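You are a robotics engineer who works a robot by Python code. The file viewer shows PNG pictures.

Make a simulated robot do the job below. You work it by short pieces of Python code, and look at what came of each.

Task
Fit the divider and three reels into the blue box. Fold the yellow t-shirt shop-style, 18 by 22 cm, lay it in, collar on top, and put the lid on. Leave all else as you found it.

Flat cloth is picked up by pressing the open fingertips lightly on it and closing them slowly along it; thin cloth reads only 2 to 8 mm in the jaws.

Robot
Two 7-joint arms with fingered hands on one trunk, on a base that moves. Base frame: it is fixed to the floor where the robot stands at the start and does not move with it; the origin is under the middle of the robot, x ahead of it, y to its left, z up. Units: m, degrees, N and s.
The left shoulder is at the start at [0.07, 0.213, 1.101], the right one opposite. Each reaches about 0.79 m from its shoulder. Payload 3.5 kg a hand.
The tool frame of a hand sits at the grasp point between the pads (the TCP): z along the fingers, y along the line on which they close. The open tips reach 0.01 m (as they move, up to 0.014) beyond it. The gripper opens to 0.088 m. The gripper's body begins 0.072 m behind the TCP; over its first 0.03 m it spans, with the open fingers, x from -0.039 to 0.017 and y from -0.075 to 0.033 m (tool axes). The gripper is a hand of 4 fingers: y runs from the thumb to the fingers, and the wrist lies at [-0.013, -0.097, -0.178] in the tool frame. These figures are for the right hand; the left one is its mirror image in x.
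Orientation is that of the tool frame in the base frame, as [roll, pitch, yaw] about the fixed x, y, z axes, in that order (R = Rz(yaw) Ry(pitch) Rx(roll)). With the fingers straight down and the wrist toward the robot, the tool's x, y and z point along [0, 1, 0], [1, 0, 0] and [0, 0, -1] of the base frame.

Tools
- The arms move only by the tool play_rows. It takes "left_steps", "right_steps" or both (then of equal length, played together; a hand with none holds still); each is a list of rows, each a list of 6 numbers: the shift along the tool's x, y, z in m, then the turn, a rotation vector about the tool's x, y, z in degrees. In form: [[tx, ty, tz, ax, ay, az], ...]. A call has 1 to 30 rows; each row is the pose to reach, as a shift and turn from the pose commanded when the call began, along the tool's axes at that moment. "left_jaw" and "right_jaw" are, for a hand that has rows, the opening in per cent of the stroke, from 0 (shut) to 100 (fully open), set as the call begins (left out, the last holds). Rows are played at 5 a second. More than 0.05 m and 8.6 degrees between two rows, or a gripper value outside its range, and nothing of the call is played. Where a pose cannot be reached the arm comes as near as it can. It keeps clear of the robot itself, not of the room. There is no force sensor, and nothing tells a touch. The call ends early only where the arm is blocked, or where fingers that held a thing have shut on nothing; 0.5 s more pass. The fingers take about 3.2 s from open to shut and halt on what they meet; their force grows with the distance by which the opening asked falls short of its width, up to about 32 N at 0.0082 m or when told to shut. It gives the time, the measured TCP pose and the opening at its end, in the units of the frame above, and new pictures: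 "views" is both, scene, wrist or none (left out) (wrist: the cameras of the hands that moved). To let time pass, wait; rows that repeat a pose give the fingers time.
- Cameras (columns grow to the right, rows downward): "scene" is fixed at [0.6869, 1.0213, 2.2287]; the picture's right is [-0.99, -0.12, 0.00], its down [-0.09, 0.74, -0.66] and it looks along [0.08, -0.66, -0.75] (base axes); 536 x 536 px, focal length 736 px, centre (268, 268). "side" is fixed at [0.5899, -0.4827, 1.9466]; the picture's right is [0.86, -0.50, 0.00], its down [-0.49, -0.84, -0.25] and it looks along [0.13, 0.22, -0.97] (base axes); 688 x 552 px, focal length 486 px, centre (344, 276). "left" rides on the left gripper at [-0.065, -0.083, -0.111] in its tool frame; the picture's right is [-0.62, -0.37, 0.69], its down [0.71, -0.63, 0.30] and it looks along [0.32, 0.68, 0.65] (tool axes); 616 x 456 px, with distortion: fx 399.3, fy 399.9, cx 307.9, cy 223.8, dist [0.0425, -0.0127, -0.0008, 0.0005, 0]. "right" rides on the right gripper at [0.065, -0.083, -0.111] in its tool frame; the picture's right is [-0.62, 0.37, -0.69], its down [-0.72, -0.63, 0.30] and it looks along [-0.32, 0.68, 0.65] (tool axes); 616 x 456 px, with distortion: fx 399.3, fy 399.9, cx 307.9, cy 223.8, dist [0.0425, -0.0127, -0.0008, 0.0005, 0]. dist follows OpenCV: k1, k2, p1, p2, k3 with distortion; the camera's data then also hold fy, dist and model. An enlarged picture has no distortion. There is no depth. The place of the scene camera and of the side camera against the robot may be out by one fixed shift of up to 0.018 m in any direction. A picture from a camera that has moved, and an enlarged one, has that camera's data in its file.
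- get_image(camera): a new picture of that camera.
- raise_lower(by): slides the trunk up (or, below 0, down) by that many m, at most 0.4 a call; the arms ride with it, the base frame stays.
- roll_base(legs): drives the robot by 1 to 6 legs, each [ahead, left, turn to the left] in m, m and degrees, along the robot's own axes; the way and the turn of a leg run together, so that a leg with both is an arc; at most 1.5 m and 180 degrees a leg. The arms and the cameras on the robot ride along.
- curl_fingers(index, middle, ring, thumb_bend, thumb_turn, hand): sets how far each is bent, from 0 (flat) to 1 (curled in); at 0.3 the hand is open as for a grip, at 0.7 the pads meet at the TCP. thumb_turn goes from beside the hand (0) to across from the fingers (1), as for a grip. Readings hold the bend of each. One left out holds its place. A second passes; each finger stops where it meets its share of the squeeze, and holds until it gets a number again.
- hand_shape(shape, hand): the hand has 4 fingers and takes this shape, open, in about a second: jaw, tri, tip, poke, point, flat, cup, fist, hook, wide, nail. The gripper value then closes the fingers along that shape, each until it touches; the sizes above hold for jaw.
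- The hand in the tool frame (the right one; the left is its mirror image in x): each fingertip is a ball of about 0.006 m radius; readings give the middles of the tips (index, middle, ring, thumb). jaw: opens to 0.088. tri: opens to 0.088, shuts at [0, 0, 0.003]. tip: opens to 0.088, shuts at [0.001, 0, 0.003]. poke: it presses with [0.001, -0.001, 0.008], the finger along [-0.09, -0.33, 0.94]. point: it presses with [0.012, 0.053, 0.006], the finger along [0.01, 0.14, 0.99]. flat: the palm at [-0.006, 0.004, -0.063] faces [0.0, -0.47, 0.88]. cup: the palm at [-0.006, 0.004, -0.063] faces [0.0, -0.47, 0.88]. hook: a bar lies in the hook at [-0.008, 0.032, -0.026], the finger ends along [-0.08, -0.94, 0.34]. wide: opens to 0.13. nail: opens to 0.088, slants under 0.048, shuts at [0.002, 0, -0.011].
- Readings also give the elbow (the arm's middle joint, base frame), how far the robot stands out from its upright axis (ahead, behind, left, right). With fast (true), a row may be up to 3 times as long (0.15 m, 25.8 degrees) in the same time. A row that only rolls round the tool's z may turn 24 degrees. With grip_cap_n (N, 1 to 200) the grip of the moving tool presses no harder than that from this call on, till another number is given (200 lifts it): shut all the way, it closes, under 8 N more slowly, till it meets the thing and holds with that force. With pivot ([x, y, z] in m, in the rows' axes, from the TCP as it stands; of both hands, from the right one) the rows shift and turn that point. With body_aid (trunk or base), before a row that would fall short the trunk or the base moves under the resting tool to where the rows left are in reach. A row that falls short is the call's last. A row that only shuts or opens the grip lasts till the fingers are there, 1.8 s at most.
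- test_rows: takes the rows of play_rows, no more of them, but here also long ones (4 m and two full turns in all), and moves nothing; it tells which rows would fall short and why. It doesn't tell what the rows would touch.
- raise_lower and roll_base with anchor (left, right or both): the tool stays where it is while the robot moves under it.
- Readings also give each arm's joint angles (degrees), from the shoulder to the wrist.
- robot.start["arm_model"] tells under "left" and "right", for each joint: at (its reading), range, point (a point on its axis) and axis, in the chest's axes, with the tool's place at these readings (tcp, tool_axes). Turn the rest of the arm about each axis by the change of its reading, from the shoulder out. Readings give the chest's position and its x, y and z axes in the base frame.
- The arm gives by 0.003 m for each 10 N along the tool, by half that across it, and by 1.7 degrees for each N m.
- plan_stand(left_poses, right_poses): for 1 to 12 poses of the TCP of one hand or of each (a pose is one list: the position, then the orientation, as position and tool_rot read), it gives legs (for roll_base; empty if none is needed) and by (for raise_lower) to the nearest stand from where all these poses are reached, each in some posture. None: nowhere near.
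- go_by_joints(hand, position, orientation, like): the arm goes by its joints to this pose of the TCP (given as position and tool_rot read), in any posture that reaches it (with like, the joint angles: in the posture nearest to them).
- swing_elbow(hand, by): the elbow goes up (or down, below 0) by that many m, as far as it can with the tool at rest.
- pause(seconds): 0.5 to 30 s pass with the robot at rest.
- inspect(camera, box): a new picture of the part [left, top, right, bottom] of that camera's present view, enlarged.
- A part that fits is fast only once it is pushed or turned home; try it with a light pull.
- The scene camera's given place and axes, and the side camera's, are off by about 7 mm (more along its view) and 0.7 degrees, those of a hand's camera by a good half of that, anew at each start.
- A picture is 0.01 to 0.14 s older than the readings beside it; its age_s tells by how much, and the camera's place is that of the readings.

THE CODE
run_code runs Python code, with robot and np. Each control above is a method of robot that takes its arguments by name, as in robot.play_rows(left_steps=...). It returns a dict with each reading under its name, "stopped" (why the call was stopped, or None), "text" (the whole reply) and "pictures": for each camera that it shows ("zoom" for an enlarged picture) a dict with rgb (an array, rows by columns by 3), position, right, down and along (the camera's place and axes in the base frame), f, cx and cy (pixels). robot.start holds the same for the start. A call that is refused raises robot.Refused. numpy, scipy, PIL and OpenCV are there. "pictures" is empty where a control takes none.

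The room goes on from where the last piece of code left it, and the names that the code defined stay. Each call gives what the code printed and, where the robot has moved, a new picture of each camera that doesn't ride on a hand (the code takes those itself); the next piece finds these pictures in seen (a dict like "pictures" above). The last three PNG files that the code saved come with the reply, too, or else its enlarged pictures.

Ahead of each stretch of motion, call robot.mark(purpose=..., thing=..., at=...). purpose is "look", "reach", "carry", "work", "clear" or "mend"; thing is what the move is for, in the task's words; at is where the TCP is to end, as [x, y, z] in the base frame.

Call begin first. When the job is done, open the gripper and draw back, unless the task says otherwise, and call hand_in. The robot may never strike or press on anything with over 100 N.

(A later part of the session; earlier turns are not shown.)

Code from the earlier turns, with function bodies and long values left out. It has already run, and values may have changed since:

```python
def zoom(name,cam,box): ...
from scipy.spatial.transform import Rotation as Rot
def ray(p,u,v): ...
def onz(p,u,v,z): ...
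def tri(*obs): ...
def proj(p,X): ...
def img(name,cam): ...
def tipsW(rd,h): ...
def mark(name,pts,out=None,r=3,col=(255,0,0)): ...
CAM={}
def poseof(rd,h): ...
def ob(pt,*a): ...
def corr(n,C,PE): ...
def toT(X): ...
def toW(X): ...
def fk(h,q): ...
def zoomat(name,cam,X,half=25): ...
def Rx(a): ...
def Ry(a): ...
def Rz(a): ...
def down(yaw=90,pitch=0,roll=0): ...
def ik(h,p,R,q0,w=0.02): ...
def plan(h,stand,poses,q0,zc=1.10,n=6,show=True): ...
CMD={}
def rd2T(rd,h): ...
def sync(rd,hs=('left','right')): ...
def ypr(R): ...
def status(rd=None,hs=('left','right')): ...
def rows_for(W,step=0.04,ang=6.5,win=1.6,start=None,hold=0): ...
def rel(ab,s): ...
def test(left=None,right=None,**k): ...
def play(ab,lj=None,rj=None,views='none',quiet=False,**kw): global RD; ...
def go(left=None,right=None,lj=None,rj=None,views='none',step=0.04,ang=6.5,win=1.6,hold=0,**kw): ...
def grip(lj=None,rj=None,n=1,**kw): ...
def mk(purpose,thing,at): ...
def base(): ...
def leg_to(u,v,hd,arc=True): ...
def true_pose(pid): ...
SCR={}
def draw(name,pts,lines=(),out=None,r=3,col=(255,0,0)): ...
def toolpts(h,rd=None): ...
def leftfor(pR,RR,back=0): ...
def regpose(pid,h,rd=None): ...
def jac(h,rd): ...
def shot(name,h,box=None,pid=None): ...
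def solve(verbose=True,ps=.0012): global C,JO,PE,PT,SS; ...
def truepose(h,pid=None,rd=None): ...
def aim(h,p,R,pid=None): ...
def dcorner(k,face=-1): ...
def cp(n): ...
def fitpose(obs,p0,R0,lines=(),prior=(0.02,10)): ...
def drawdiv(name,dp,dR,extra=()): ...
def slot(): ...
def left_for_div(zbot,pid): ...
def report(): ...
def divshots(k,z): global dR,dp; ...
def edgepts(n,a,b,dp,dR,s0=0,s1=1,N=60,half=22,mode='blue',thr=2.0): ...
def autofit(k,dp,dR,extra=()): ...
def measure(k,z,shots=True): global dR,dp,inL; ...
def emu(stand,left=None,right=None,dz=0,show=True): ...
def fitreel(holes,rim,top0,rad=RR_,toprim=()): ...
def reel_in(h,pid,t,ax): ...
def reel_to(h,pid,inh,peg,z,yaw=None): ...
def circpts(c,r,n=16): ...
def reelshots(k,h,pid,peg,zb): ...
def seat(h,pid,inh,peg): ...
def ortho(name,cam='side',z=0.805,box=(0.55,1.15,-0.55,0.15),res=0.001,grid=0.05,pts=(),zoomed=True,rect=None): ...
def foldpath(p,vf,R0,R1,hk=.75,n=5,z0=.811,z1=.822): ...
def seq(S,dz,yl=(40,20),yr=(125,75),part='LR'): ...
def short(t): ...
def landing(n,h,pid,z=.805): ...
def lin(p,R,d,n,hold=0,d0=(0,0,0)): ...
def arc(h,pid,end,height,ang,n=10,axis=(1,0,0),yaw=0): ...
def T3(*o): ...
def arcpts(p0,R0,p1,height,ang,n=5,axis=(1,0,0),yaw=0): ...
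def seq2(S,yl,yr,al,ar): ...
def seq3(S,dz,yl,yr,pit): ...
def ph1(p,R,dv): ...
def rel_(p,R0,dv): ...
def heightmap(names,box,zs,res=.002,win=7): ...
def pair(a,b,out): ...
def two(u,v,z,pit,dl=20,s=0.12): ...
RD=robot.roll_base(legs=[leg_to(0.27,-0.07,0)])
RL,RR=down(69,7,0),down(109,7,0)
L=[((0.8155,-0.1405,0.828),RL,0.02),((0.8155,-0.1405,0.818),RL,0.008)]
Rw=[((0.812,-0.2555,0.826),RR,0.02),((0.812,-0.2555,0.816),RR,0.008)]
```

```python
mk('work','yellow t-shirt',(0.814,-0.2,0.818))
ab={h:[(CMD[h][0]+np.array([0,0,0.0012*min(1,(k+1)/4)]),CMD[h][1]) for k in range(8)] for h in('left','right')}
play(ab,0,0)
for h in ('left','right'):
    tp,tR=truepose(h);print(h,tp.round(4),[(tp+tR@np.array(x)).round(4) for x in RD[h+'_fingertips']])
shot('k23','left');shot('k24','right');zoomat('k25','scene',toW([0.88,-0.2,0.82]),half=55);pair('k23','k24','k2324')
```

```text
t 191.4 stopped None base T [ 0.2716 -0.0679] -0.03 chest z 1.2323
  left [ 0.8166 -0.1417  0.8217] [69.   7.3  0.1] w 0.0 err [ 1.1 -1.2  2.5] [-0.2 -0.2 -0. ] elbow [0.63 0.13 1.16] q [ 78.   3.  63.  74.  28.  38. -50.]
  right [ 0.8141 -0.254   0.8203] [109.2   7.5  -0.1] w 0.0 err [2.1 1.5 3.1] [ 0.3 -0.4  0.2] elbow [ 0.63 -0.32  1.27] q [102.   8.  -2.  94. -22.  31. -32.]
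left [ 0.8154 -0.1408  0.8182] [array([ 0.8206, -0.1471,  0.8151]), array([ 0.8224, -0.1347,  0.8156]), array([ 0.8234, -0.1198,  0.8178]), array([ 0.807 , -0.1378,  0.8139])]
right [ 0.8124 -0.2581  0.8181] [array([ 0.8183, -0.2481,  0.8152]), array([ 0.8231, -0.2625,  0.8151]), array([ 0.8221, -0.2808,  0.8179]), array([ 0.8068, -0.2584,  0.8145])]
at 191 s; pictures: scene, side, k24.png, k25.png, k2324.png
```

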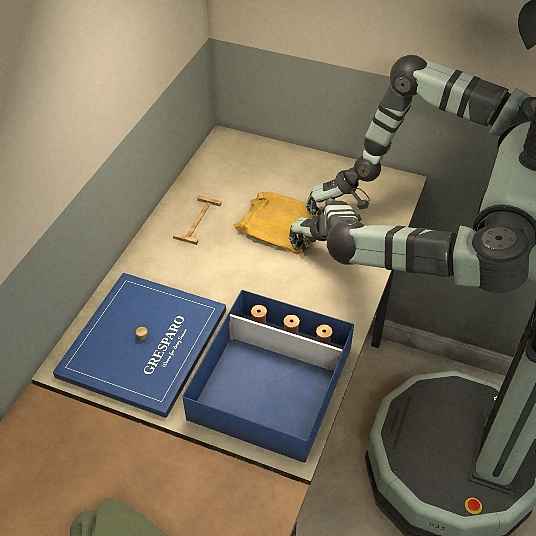

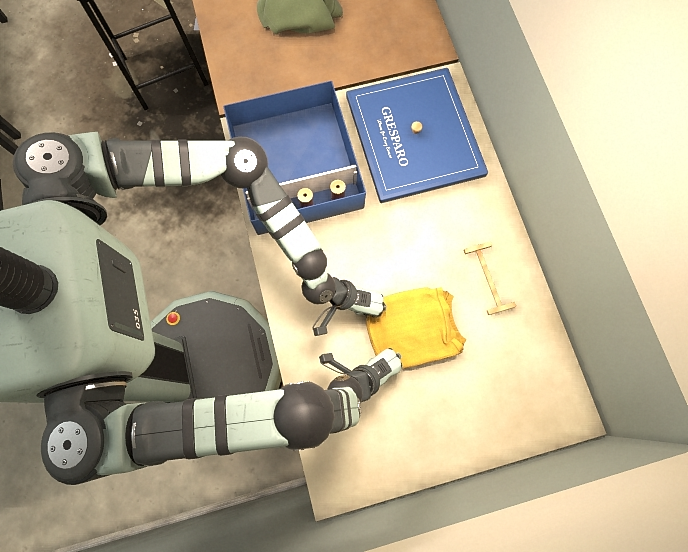

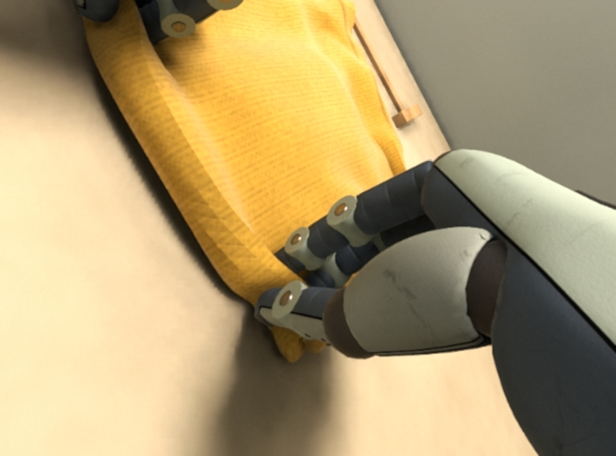

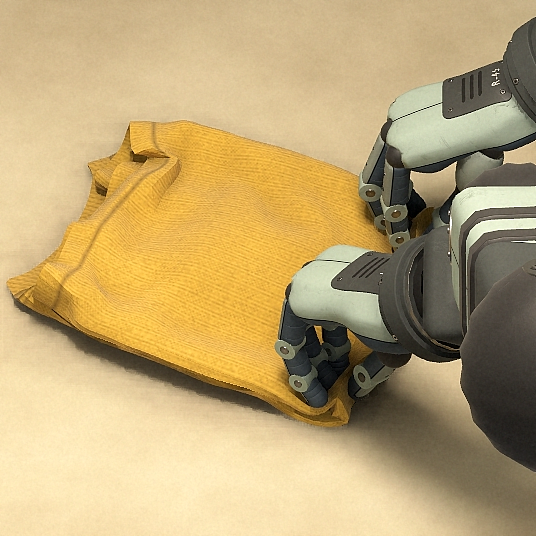

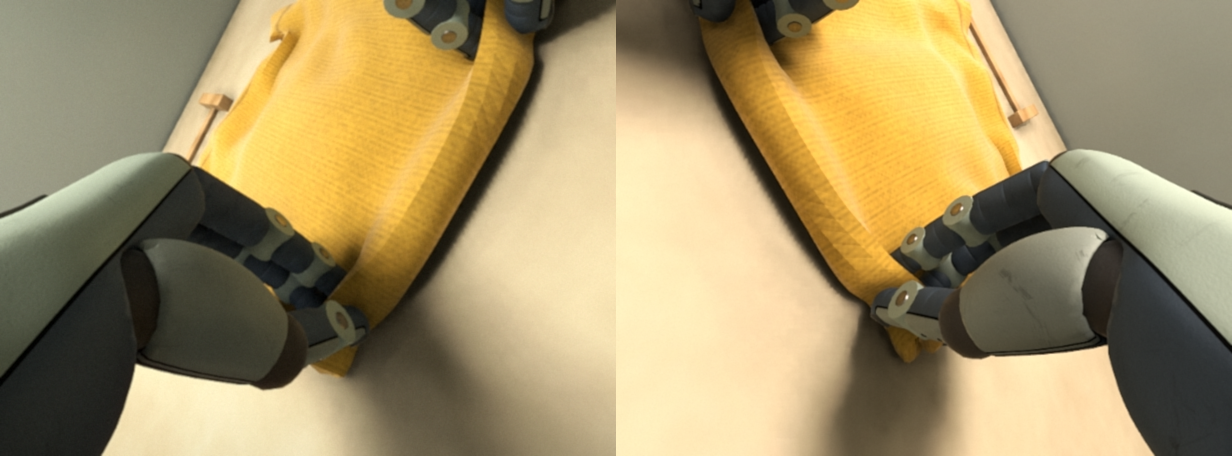

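```python
mk('carry','yellow t-shirt',(0.83,-0.198,0.89))
def both(u,v,z,pit,dl=20,s=0.115,st=None,yw=-1):
    a=((u+0.001,v+s/2,z+0.001),down(90-dl+yw,pit,0));b=((u-0.001,v-s/2,z-0.001),down(90+dl+yw,pit,0))
    return (a+(st,),b+(st,)) if st else (a,b)
def go2(W,**k): return go(left=[w[0] for w in W],right=[w[1] for w in W],**k)
def test2(W,**k): return test(left=[w[0] for w in W],right=[w[1] for w in W],**k)
go2([both(0.816,-0.198,0.835,8,st=0.01),both(0.83,-0.198,0.89,10,st=0.02)],win=1.0)
shot('k26','left');shot('k27','right');zoomat('k28','scene',toW([0.88,-0.2,0.85]),half=55);pair('k26','k27','k2627')
```

```text
t 193.2 stopped None base T [ 0.2716 -0.0679] -0.03 chest z 1.2323
  left [ 0.8321 -0.14    0.8905] [68.8  9.9  0.2] w 0.0 err [ 1.1  0.5 -0.5] [-0.2  0.2 -0.2] elbow [0.63 0.15 1.2 ] q [ 86.   6.  68.  82.  35.  38. -46.]
  right [ 0.8292 -0.2548  0.889 ] [109.1   9.7   0. ] w 0.0 err [ 0.2  0.7 -0. ] [-0.1  0.3  0.1] elbow [ 0.62 -0.33  1.33] q [114.   8.  -3. 102. -22.  29. -32.]
at 193 s; pictures: scene, side, k27.png, k28.png, k2627.png
```

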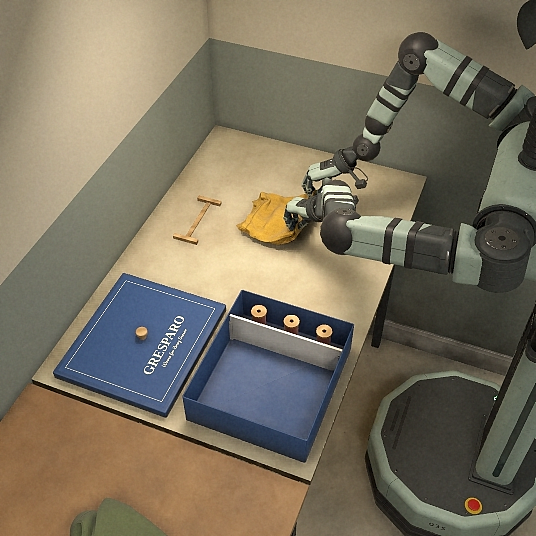

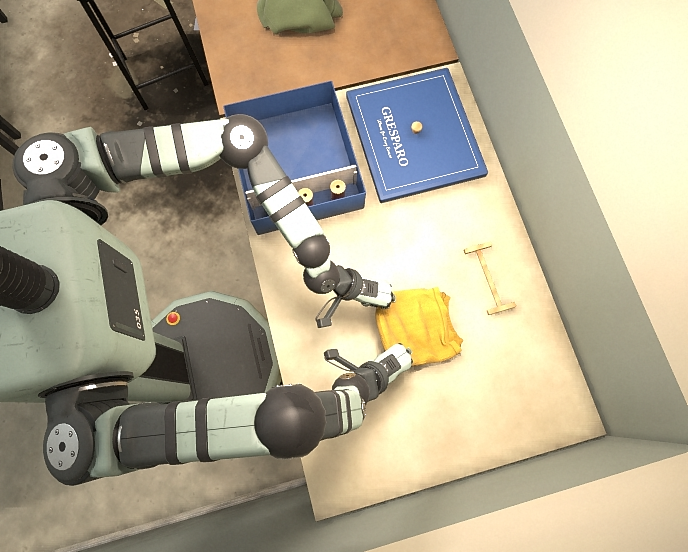

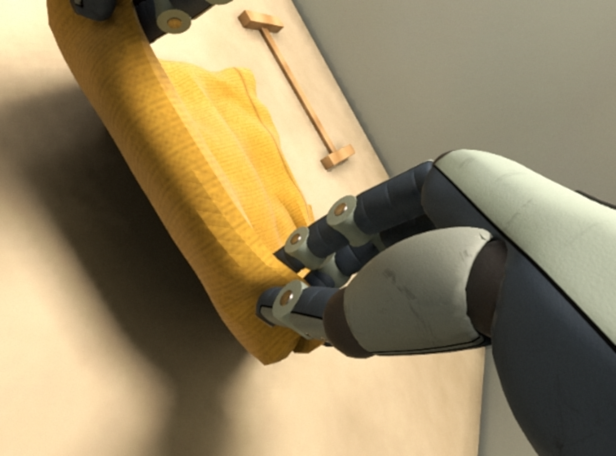

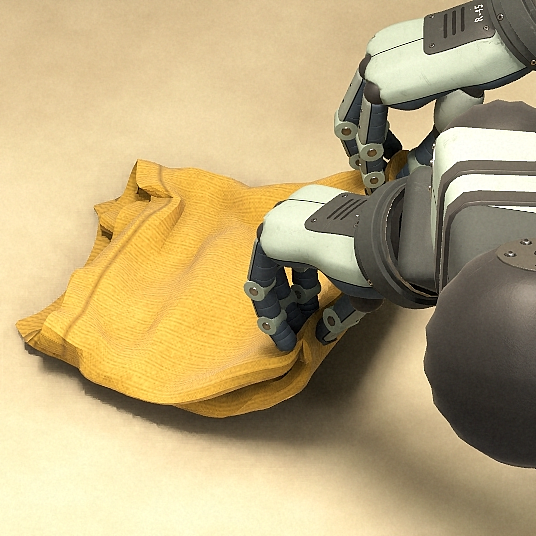

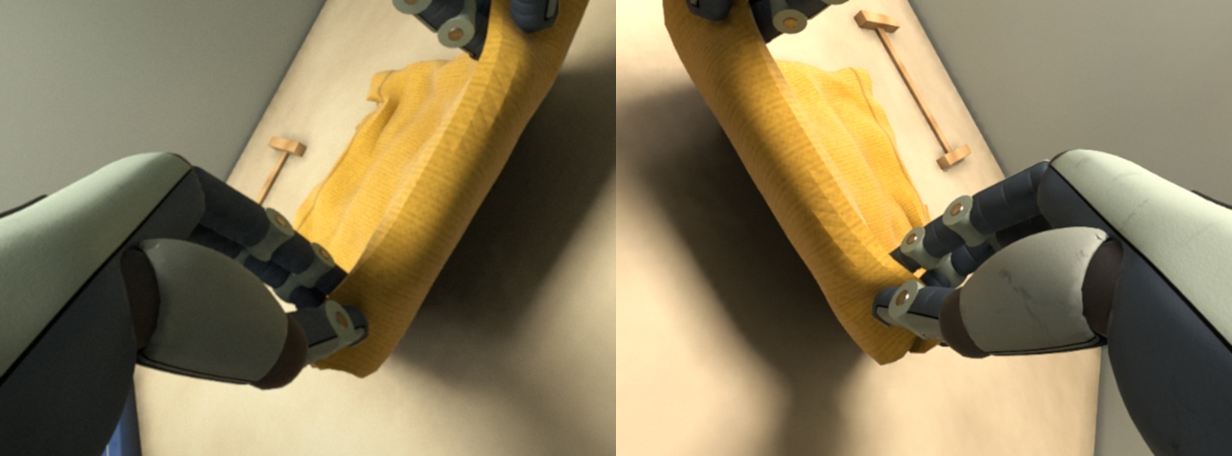

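```python
W=[both(0.85,-0.195,0.98,12),both(0.845,-0.185,1.06,12),both(0.81,-0.12,1.12,12),both(0.77,-0.045,1.145,12,yw=0)]
test2(W,step=0.03)
ql=plan('left',base(),[w[0] for w in W],RD['left_joint angles'],zc=1.232);qr=plan('right',base(),[w[1] for w in W],RD['right_joint angles'],zc=1.232)
for st in [(0.20,0.30,0),(0.18,0.30,0)]:
    print(st)
    B=[both(0.65,0.324,1.12,8,yw=0),both(0.63,0.324,1.03,5,yw=0),both(0.72,0.324,0.92,3,yw=0),both(0.81,0.324,0.83,0,yw=0),both(0.83,0.324,0.83,15,yw=0)]
    plan('left',st,[a[0] for a in B],ql,zc=1.232);plan('right',st,[a[1] for a in B],qr,zc=1.232)
```

```text
14 rows; every row is in reach
left fingertips at the last pose, as now bent (base frame): [[0.753, -0.19, 1.143], [0.76, -0.178, 1.144], [0.762, -0.163, 1.145], [0.743, -0.178, 1.141]]
right fingertips at the last pose, as now bent (base frame): [[0.727, -0.285, 1.14], [0.729, -0.301, 1.141], [0.723, -0.316, 1.143], [0.713, -0.292, 1.139]]
left [ 0.851  -0.1375  0.981 ] q [ 94.   8.  75.  84.  45.  34. -42.] err 0.000 elbow [0.64 0.16 1.25] wrist [ 0.72 -0.04  1.2 ]
left [ 0.846  -0.1275  1.061 ] q [103.  10.  81.  88.  56.  28. -37.] err 0.000 elbow [0.63 0.17 1.29] wrist [ 0.71 -0.04  1.28]
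left [ 0.811  -0.0625  1.121 ] q [110.  23.  86. 105.  65.  24. -31.] err 0.000 elbow [0.6  0.24 1.33] wrist [0.67 0.02 1.34]
left [0.771  0.0125 1.146 ] q [115.  39.  89. 120.  70.  19. -28.] err 0.000 elbow [0.56 0.31 1.34] wrist [0.62 0.09 1.36]
right [ 0.849  -0.2525  0.979 ] q [128.   8.  -3. 105. -20.  21. -28.] err 0.000 elbow [ 0.59 -0.32  1.39] wrist [ 0.7  -0.33  1.19]
right [ 0.844  -0.2425  1.059 ] q [141.   6.  -3. 110. -17.  13. -23.] err 0.000 elbow [ 0.54 -0.31  1.44] wrist [ 0.69 -0.32  1.27]
right [ 0.809  -0.1775  1.119 ] q [155.  -2.   5. 117. -10.  11. -11.] err 0.000 elbow [ 0.49 -0.26  1.49] wrist [ 0.65 -0.25  1.33]
right [ 0.769  -0.1025  1.144 ] q [164. -11.  17. 121.  -5.   9.   3.] err 0.000 elbow [ 0.44 -0.21  1.5 ] wrist [ 0.61 -0.17  1.35]
(0.2, 0.3, 0)
left [0.651  0.3815 1.121 ] q [116.  38.  89. 130.  75.  18. -17.] err 0.000 elbow [0.49 0.67 1.34] wrist [0.51 0.45 1.35]
left [0.631  0.3815 1.031 ] q [105.  37.  81. 134.  72.  31. -15.] err 0.000 elbow [0.51 0.67 1.3 ] wrist [0.52 0.45 1.27]
left [0.721  0.3815 0.921 ] q [ 89.  35.  74. 106.  44.  34. -50.] err 0.000 elbow [0.53 0.66 1.22] wrist [0.62 0.47 1.16]
left [0.811  0.3815 0.831 ] q [ 79.  20.  70.  67.  30.  17. -66.] err 0.000 elbow [0.55 0.59 1.17] wrist [0.7  0.46 1.07]
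left [0.831  0.3815 0.831 ] q [ 75.  24.  65.  72.   7.  25. -74.] err 0.000 elbow [0.53 0.61 1.15] wrist [0.67 0.48 1.02]
right [0.649  0.2665 1.119 ] q [167. -11.  21. 129.  -1.  10.   6.] err 0.000 elbow [0.36 0.16 1.51] wrist [0.5  0.2  1.34]
right [0.629  0.2665 1.029 ] q [154. -18.  21. 132.   1.  25.   9.] err 0.000 elbow [0.42 0.19 1.47] wrist [0.51 0.21 1.27]
right [0.719  0.2665 0.919 ] q [124. -19.   9. 105.  -2.  23.   1.] err 0.000 elbow [0.51 0.19 1.36] wrist [0.6  0.21 1.16]
right [0.809  0.2665 0.829 ] q [ 98. -16.   2.  66.  -3.   6.  -3.] err 0.000 elbow [0.55 0.17 1.24] wrist [0.69 0.21 1.07]
right [0.829  0.2665 0.829 ] q [ 95. -15.   1.  69.  -5.  26.  -5.] err 0.000 elbow [0.55 0.16 1.23] wrist [0.67 0.19 1.04]
(0.18, 0.3, 0)
left [0.651  0.3815 1.121 ] q [115.  38.  88. 125.  73.  18. -22.] err 0.000 elbow [0.47 0.67 1.34] wrist [0.51 0.45 1.35]
left [0.631  0.3815 1.031 ] q [104.  37.  81. 129.  69.  31. -21.] err 0.000 elbow [0.49 0.67 1.29] wrist [0.52 0.45 1.27]
left [0.721  0.3815 0.921 ] q [ 89.  33.  74. 101.  43.  32. -53.] err 0.000 elbow [0.51 0.65 1.22] wrist [0.62 0.47 1.16]
left [0.811  0.3815 0.831 ] q [ 78.  17.  70.  59.  30.  13. -68.] err 0.000 elbow [0.53 0.57 1.16] wrist [0.69 0.45 1.07]
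left [0.831  0.3815 0.831 ] q [ 74.  22.  66.  65.   8.  21. -75.] err 0.000 elbow [0.52 0.6  1.14] wrist [0.67 0.48 1.02]
right [0.649  0.2665 1.119 ] q [165. -13.  18. 125.  -4.   9.   5.] err 0.000 elbow [0.35 0.16 1.5 ] wrist [0.5  0.2  1.34]
right [0.629  0.2665 1.029 ] q [152. -18.  18. 128.  -2.  22.   7.] err 0.000 elbow [0.4  0.19 1.46] wrist [0.5  0.21 1.27]
right [0.719  0.2665 0.919 ] q [122. -19.   7. 100.  -3.  20.   1.] err 0.000 elbow [0.5  0.19 1.36] wrist [0.6  0.21 1.16]
right [0.809  0.2665 0.829 ] q [ 95. -16.   1.  58.  -3.   1.  -3.] err 0.000 elbow [0.53 0.17 1.23] wrist [0.68 0.21 1.07]
right [0.829  0.2665 0.829 ] q [ 92. -14.  -0.  62.  -5.  21.  -5.] err 0.000 elbow [0.53 0.16 1.21] wrist [0.67 0.19 1.04]
at 193 s; pictures: scene, side
```

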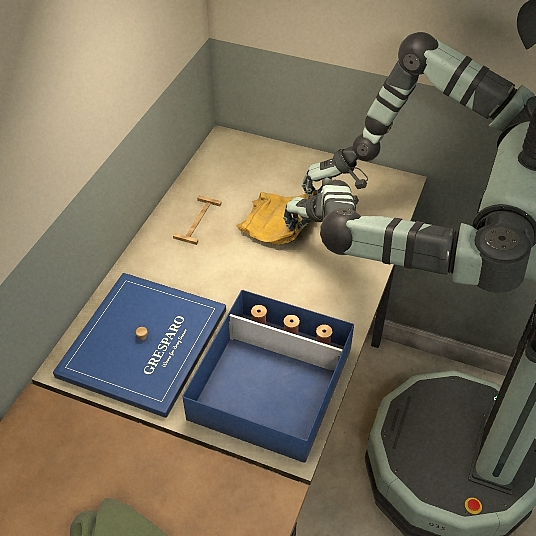

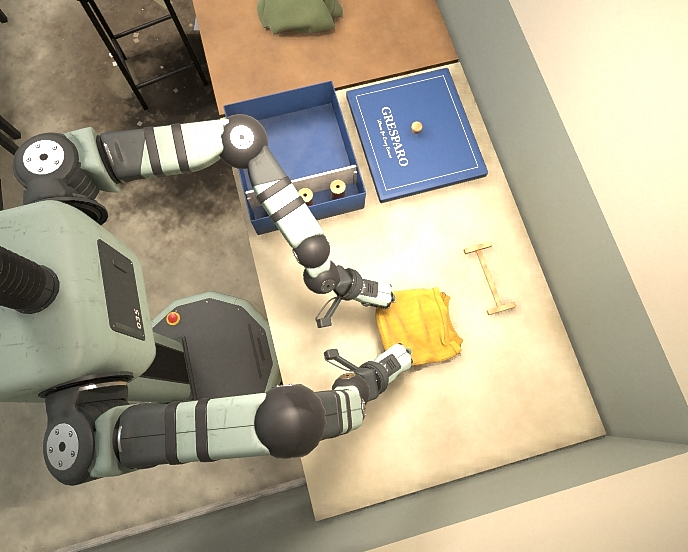

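```python
mk('carry','yellow t-shirt',(0.845,-0.19,1.06))
go2([both(0.852,-0.197,0.98,11),both(0.848,-0.192,1.06,11)],step=0.025)
shot('k29','left');shot('k30','right');zoomat('k31','scene',toW([0.85,-0.2,0.94]),half=70);zoomat('k32','side',toW([0.85,-0.2,0.94]),half=80);pair('k29','k30','k2930');pair('k31','k32','k3132')
```

```text
t 195.4 stopped None base T [ 0.2716 -0.0679] -0.03 chest z 1.2317
  left [ 0.8496 -0.1335  1.0605] [69.2 10.9 -0.1] w 0.0 err [ 0.6  1.  -0.5] [0.1 0.1 0.2] elbow [0.63 0.16 1.29] q [103.   9.  83.  87.  58.  28. -37.]
  right [ 0.8473 -0.249   1.0584] [108.9  10.9   0. ] w 0.0 err [ 0.3  0.5 -0.6] [-0.   0.1 -0.1] elbow [ 0.54 -0.31  1.44] q [142.   6.  -3. 109. -17.  12. -23.]
at 197 s; pictures: scene, side, k32.png, k2930.png, k3132.png
```

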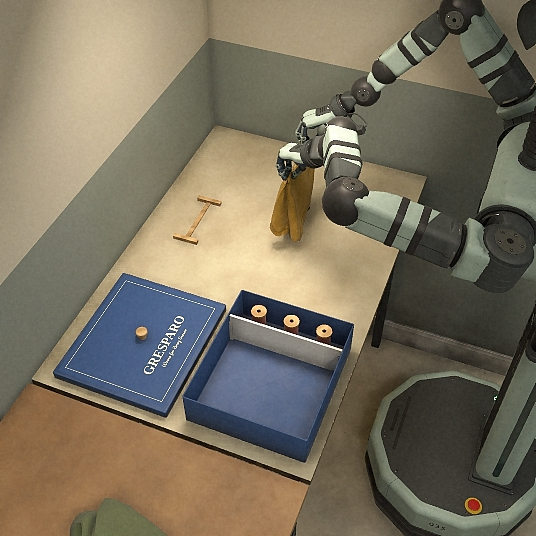

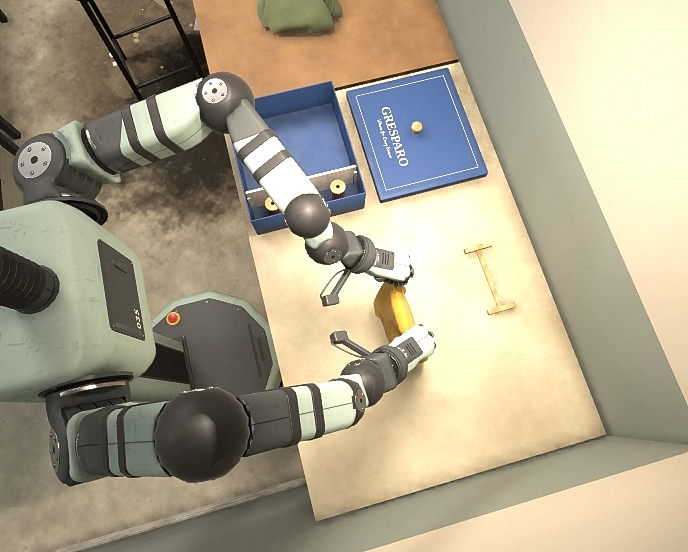

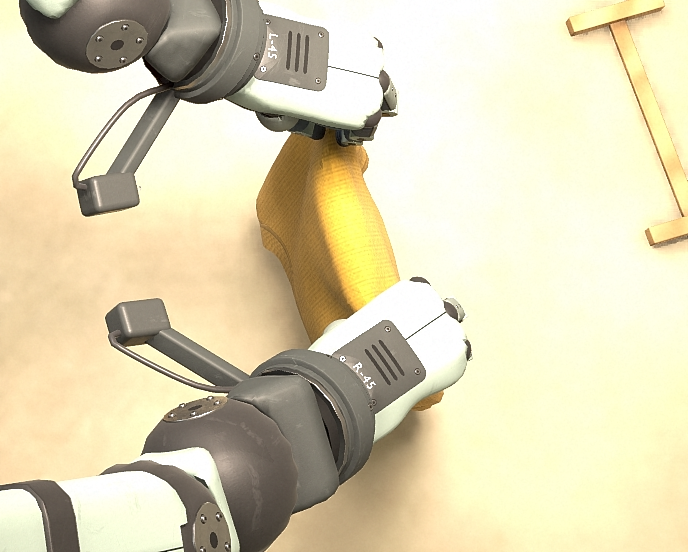

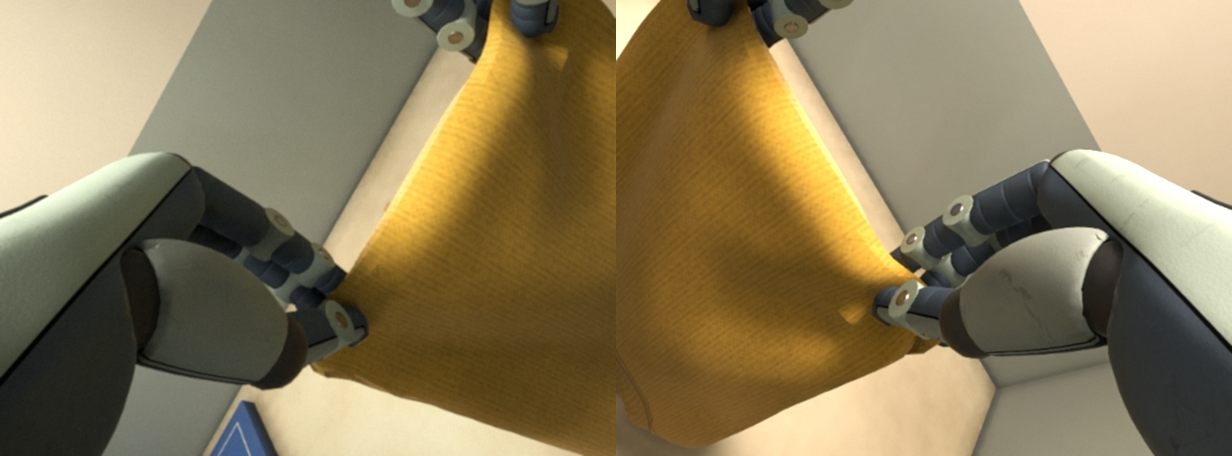

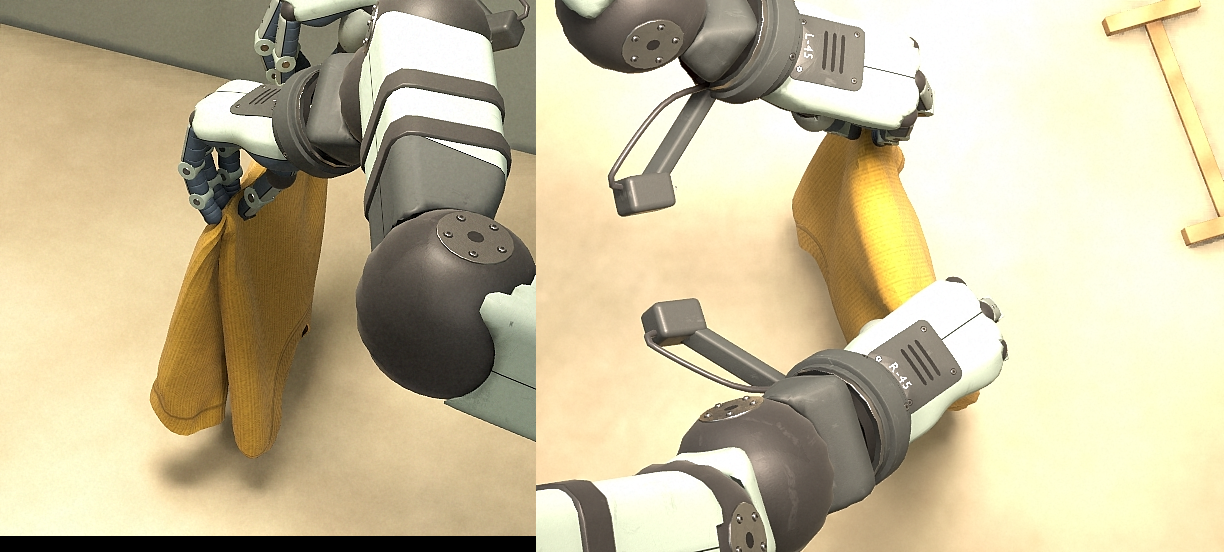

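```python
def onv(p,px,v):
    o,d=ray(p,*px);o=toT(o);d=toT(d);return o+d*(v-o[1])/d[1]
zoomat('k33','scene',toW([0.85,-0.16,0.92]),half=45)
for nm,px in (('collar L',(253,456)),('hem outer',(152,405)),('hem low',(180,435)),('hem in',(222,420)),('top',(222,222))):
    print(nm,[onv(cp('k31'),px,v).round(3) for v in(-0.115,-0.135,-0.155)])
print(T3(('k31',253,456),('k32',262,232)),T3(('k31',253,456),('k32',258,205)))
print(T3(('k31',253,456),('k30',85,448)))
zoom('k34','right',[0,300,200,456]);CAM['k34']=('right','k30')
```

```text
collar L [array([ 0.827, -0.115,  0.847]), array([ 0.834, -0.135,  0.826]), array([ 0.84 , -0.155,  0.804])]
hem outer [array([ 0.901, -0.115,  0.869]), array([ 0.909, -0.135,  0.848]), array([ 0.917, -0.155,  0.826])]
hem low [array([ 0.88 , -0.115,  0.848]), array([ 0.888, -0.135,  0.826]), array([ 0.896, -0.155,  0.804])]
hem in [array([ 0.85 , -0.115,  0.874]), array([ 0.857, -0.135,  0.852]), array([ 0.864, -0.155,  0.831])]
top [array([ 0.853, -0.115,  1.049]), array([ 0.86 , -0.135,  1.031]), array([ 0.868, -0.155,  1.012])]
(array([ 0.829 , -0.1387,  0.8219]), [0.0057, 0.0057]) (array([ 0.8268, -0.1234,  0.8384]), [0.0028, 0.0028])
(array([ 0.9206, -0.3316,  0.6241]), [0.023, 0.023])
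at 197 s; pictures: k33.png, k34.png
```

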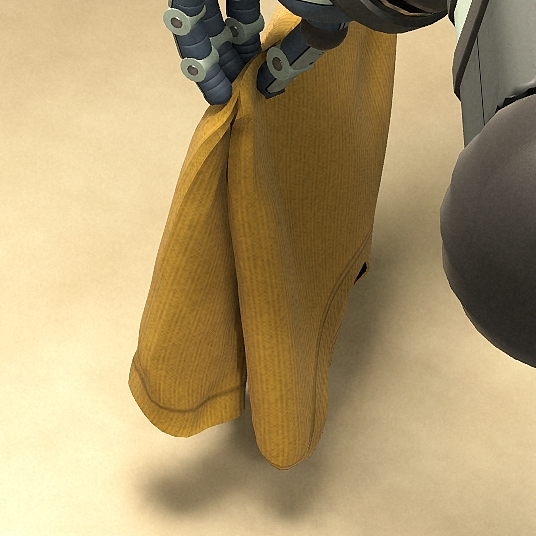

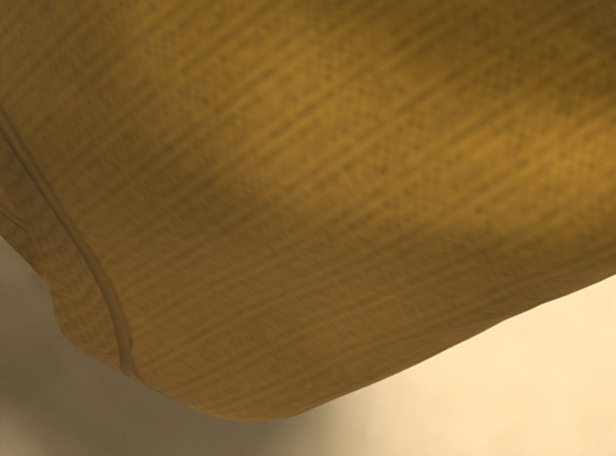

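```python
W=[both(0.80,-0.14,1.052,9,yw=0),both(0.735,-0.08,1.042,7,yw=0)]
test2(W,step=0.03)
ql=plan('left',base(),[w[0] for w in W],RD['left_joint angles'],zc=1.232);qr=plan('right',base(),[w[1] for w in W],RD['right_joint angles'],zc=1.232)
st=(0.185,0.336,0)
B=[both(0.70,0.324,1.005,5,yw=0),both(0.74,0.324,0.95,3,yw=0),both(0.768,0.324,0.89,3,yw=0),both(0.80,0.324,0.845,6,yw=0),both(0.828,0.324,0.83,18,yw=0)]
plan('left',st,[a[0] for a in B],ql,zc=1.232);plan('right',st,[a[1] for a in B],qr,zc=1.232)
emu(st,left=[both(0.648,0.324,1.042,7,yw=0)[0]]+[a[0] for a in B],right=[both(0.648,0.324,1.042,7,yw=0)[1]]+[a[1] for a in B])
ortho('k35','side',z=0.897,box=(0.55,0.92,0.09,0.48),res=0.0006)
ortho('k36','scene',z=0.897,box=(0.55,0.92,0.09,0.48),res=0.0006);pair('k35','k36','k3536')
print(np.array(SCR['left']).round(3))
```

```text
7 rows; every row is in reach
left fingertips at the last pose, as now bent (base frame): [[0.711, -0.215, 1.04], [0.717, -0.203, 1.04], [0.72, -0.188, 1.043], [0.7, -0.203, 1.039]]
right fingertips at the last pose, as now bent (base frame): [[0.684, -0.31, 1.036], [0.686, -0.326, 1.037], [0.68, -0.342, 1.04], [0.67, -0.317, 1.037]]
left [ 0.801  -0.0825  1.053 ] q [103.  19.  83. 104.  64.  30. -29.] err 0.000 elbow [0.62 0.21 1.29] wrist [ 0.67 -0.    1.28]
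left [ 0.736  -0.0225  1.043 ] q [105.  30.  83. 124.  70.  31. -18.] err 0.000 elbow [0.6  0.27 1.3 ] wrist [0.62 0.05 1.28]
right [ 0.799  -0.1975  1.051 ] q [145.  -0.   2. 119. -13.  17. -17.] err 0.000 elbow [ 0.53 -0.28  1.46] wrist [ 0.66 -0.27  1.27]
right [ 0.734  -0.1375  1.041 ] q [151. -11.  13. 130.  -5.  24.  -3.] err 0.000 elbow [ 0.5  -0.22  1.47] wrist [ 0.6  -0.2   1.27]
left [0.701  0.3815 1.006 ] q [ 99.  29.  80. 110.  60.  31. -35.] err 0.000 elbow [0.52 0.67 1.27] wrist [0.59 0.46 1.24]
left [0.741  0.3815 0.951 ] q [ 92.  26.  76.  96.  49.  29. -47.] err 0.000 elbow [0.53 0.65 1.24] wrist [0.63 0.46 1.19]
left [0.769  0.3815 0.891 ] q [ 85.  22.  72.  83.  37.  27. -57.] err 0.000 elbow [0.53 0.64 1.2 ] wrist [0.66 0.46 1.12]
left [0.801  0.3815 0.846 ] q [ 80.  18.  68.  71.  25.  24. -64.] err 0.000 elbow [0.54 0.61 1.17] wrist [0.67 0.47 1.07]
left [0.829  0.3815 0.831 ] q [ 74.  18.  63.  66.   4.  26. -72.] err 0.000 elbow [0.53 0.62 1.14] wrist [0.66 0.49 1.02]
right [0.699  0.2665 1.004 ] q [139. -11.   9. 116.  -6.  19.  -5.] err 0.000 elbow [0.46 0.18 1.43] wrist [0.57 0.2  1.24]
right [0.739  0.2665 0.949 ] q [126. -11.   7. 102.  -6.  16.  -7.] err 0.000 elbow [0.5  0.18 1.38] wrist [0.62 0.21 1.19]
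right [0.767  0.2665 0.889 ] q [113. -11.   5.  88.  -6.  16.  -8.] err 0.000 elbow [0.53 0.18 1.32] wrist [0.64 0.21 1.13]
right [0.799  0.2665 0.844 ] q [101. -10.   3.  75.  -6.  16.  -9.] err 0.000 elbow [0.54 0.18 1.26] wrist [0.67 0.2  1.08]
right [0.827  0.2665 0.829 ] q [ 93.  -8.   1.  68. -11.  29. -12.] err 0.000 elbow [0.55 0.17 1.22] wrist [0.67 0.19 1.03]
(0.185, 0.336, 0) every row is in reach
[[-0.001  0.001 -0.097]
 [ 0.023  0.001 -0.097]
 [-0.001 -0.024 -0.115]
 [ 0.023 -0.025 -0.115]]
at 197 s; pictures: scene, side, k35.png, k36.png, k3536.png
```

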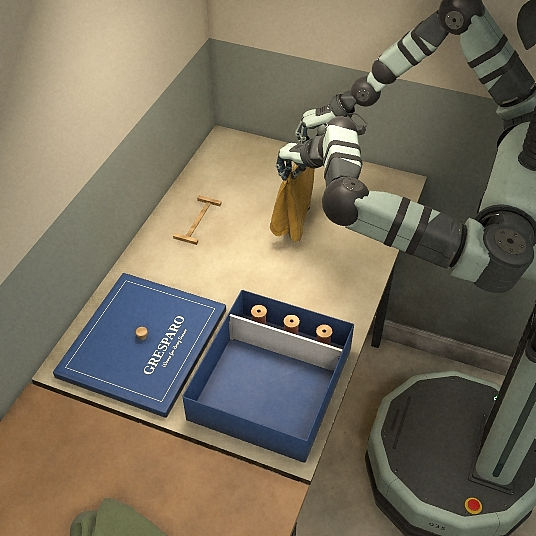

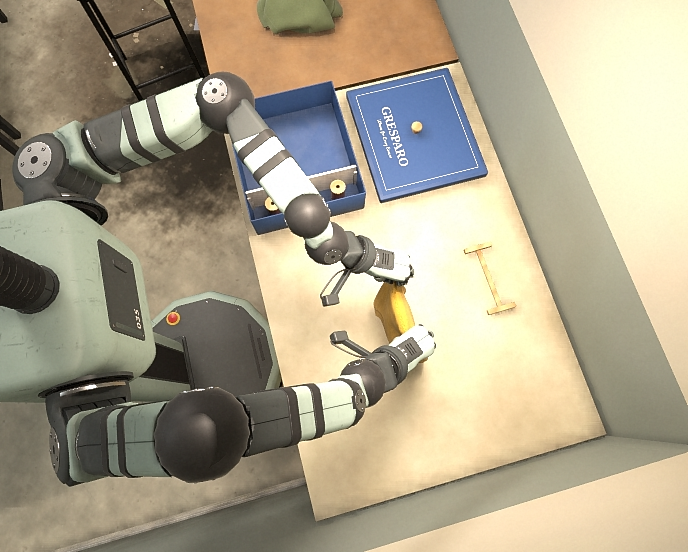

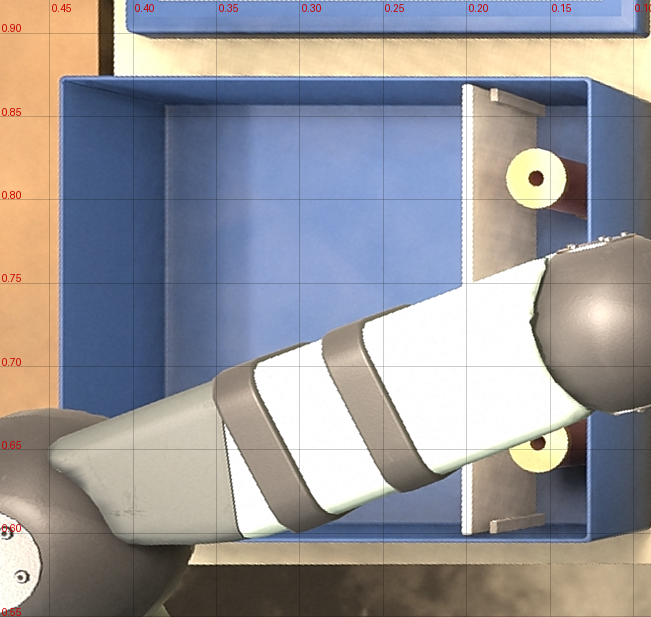

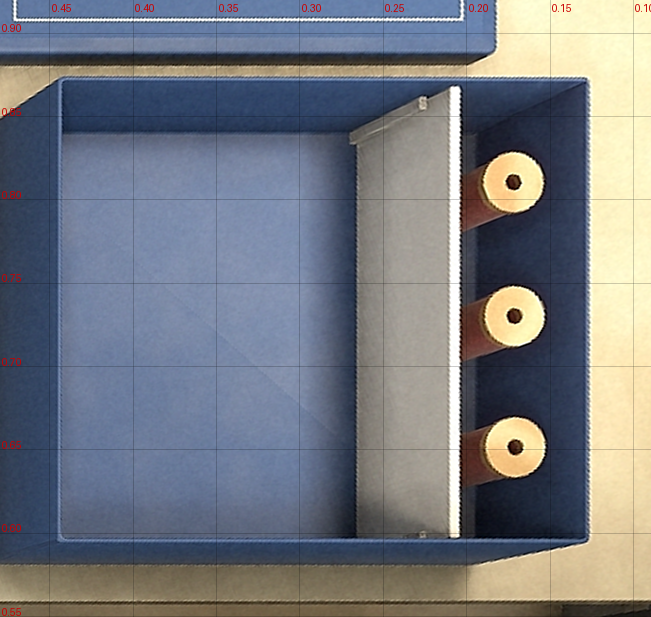

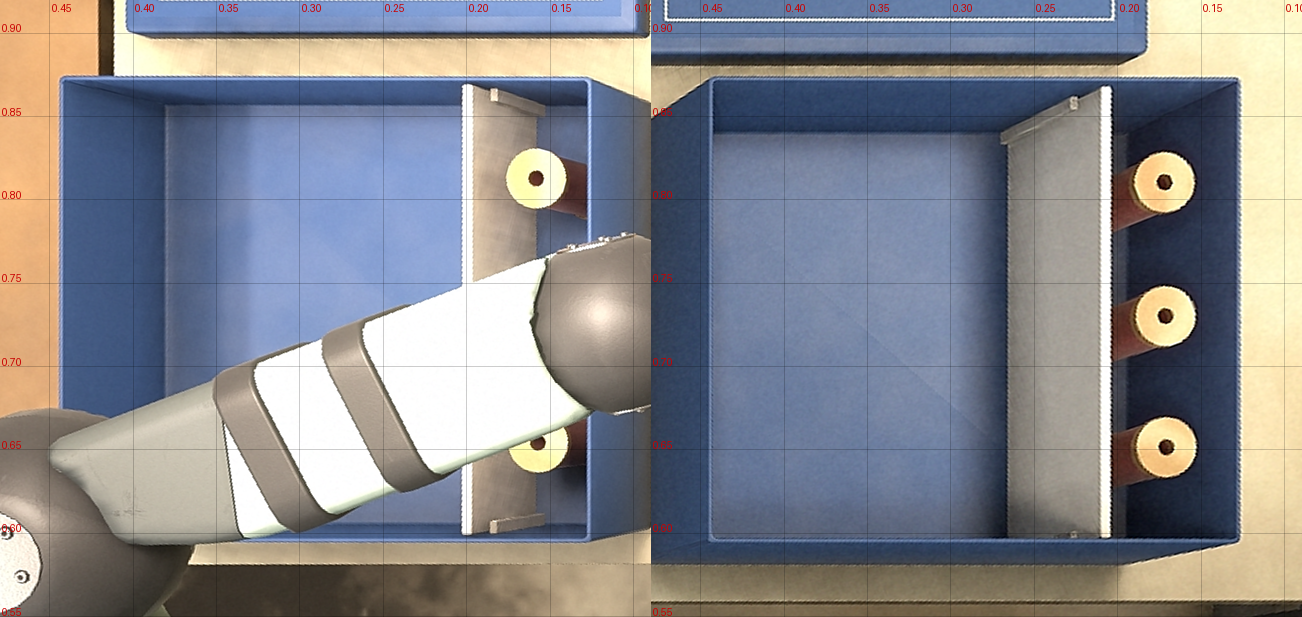

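```python
mk('carry','yellow t-shirt',(0.52,0.324,1.042))
go2(W,step=0.03)
b=base();l1=leg_to(0.054,0.035,0)
RD=robot.roll_base(legs=[l1,[0.002,0.301,0.0]]);sync(RD);print(RD['stopped']);status()
zoomat('k37','scene',toW([0.56,0.324,0.93]),half=100);zoomat('k38','side',toW([0.56,0.324,0.93]),half=90)
shot('k39','left');shot('k40','right');pair('k39','k40','k3940');pair('k37','k38','k3738')
```

```text
t 199.3 stopped None base T [ 0.2716 -0.0679] -0.03 chest z 1.2321
  left [ 0.7365 -0.0217  1.043 ] [70.   7.1  0. ] w 0.0 err [ 0.5  0.8 -0. ] [-0.  -0.1 -0. ] elbow [0.6  0.27 1.31] q [107.  30.  80. 126.  69.  31. -17.]
  right [ 0.7342 -0.1359  1.0407] [109.9   7.    0.1] w 0.0 err [ 0.2  1.6 -0.3] [-0.1 -0.  -0.1] elbow [ 0.5  -0.23  1.47] q [151.  -9.  15. 130.  -2.  24.  -2.]
None
t 203.2 stopped None base T [0.0568 0.3363] -0.43 chest z 1.232
  left [0.5209 0.3815 1.0434] [69.7  7.1 -0.1] w 0.0 err [0. 0. 0.] [0. 0. 0.] elbow [0.38 0.67 1.31] q [107.  30.  80. 126.  69.  31. -17.]
  right [0.5173 0.2671 1.0406] [109.6   7.    0. ] w 0.0 err [0. 0. 0.] [0. 0. 0.] elbow [0.29 0.18 1.47] q [151.  -9.  15. 130.  -2.  24.  -2.]
at 205 s; pictures: scene, side, k40.png, k3940.png, k3738.png
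```

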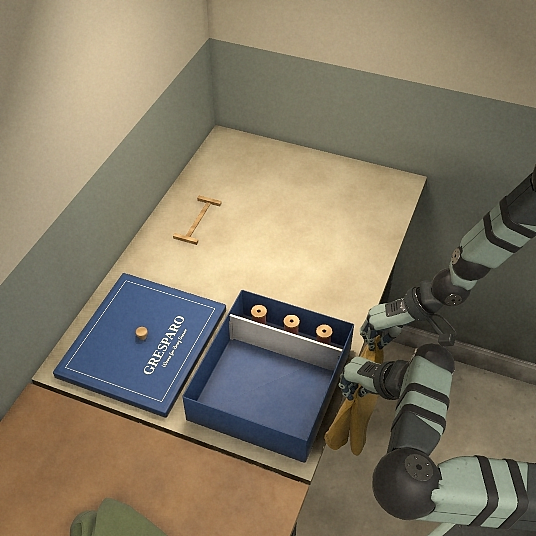

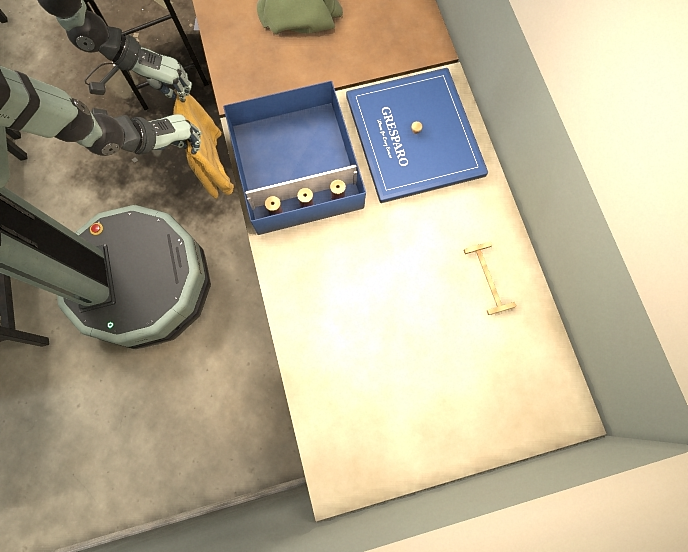

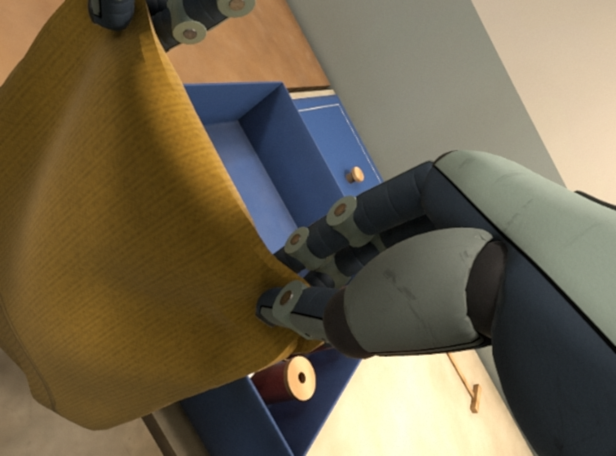

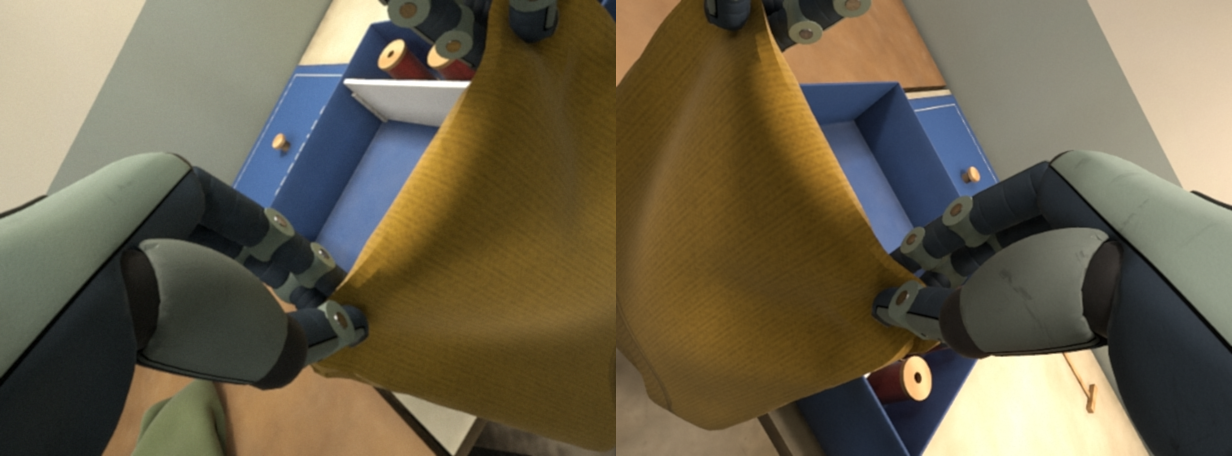

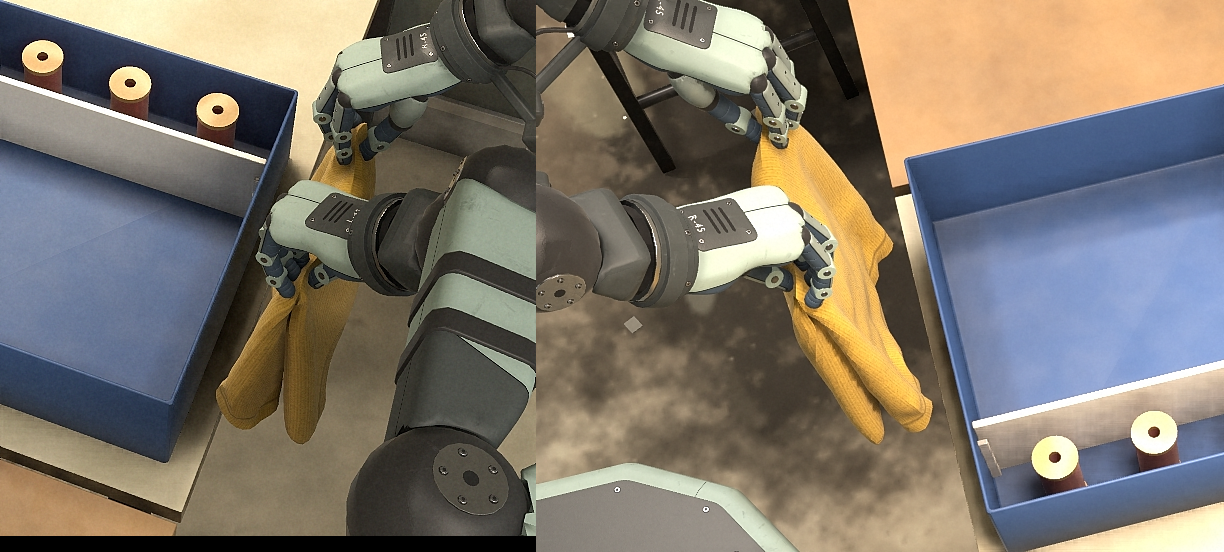

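```python
print('far-left rim',toT(onz(cp('k40'),281.5,82.5,0.897)).round(4),'exp .873 .444')
print('far-right rim',toT(onz(cp('k39'),372.5,23,0.897)).round(4),'exp .873 .128')
print('div top',toT(onz(cp('k39'),346,81,0.892)).round(4),'exp .870 .2035')
print('reel',toT(onz(cp('k40'),302,378,0.887)).round(4),'exp .655 .164')
for h in('left','right'):
    tp,tR=truepose(h);tips=[toW(tp+tR@np.array(x)) for x in RD[h+'_fingertips']];print(h,tp.round(4))
    draw('k38',tips,out='k38'+h[0]);draw('k37',tips,out='k37'+h[0])
tips=[toW(truepose(h)[0]+truepose(h)[1]@np.array(x)) for h in('left','right') for x in RD[h+'_fingertips']]
draw('k38',tips,out='k38d');draw('k37',tips,out='k37d');pair('k37d','k38d','k3738')
```

```text
far-left rim [0.868  0.4424 0.897 ] exp .873 .444
far-right rim [0.867  0.1267 0.897 ] exp .873 .128
div top [0.8641 0.2028 0.892 ] exp .870 .2035
reel [0.6525 0.1634 0.887 ] exp .655 .164
left [0.5223 0.3817 1.0407]
right [0.5175 0.2665 1.0399]
at 205 s; pictures: k38d.png, k37d.png, k3738.png
```

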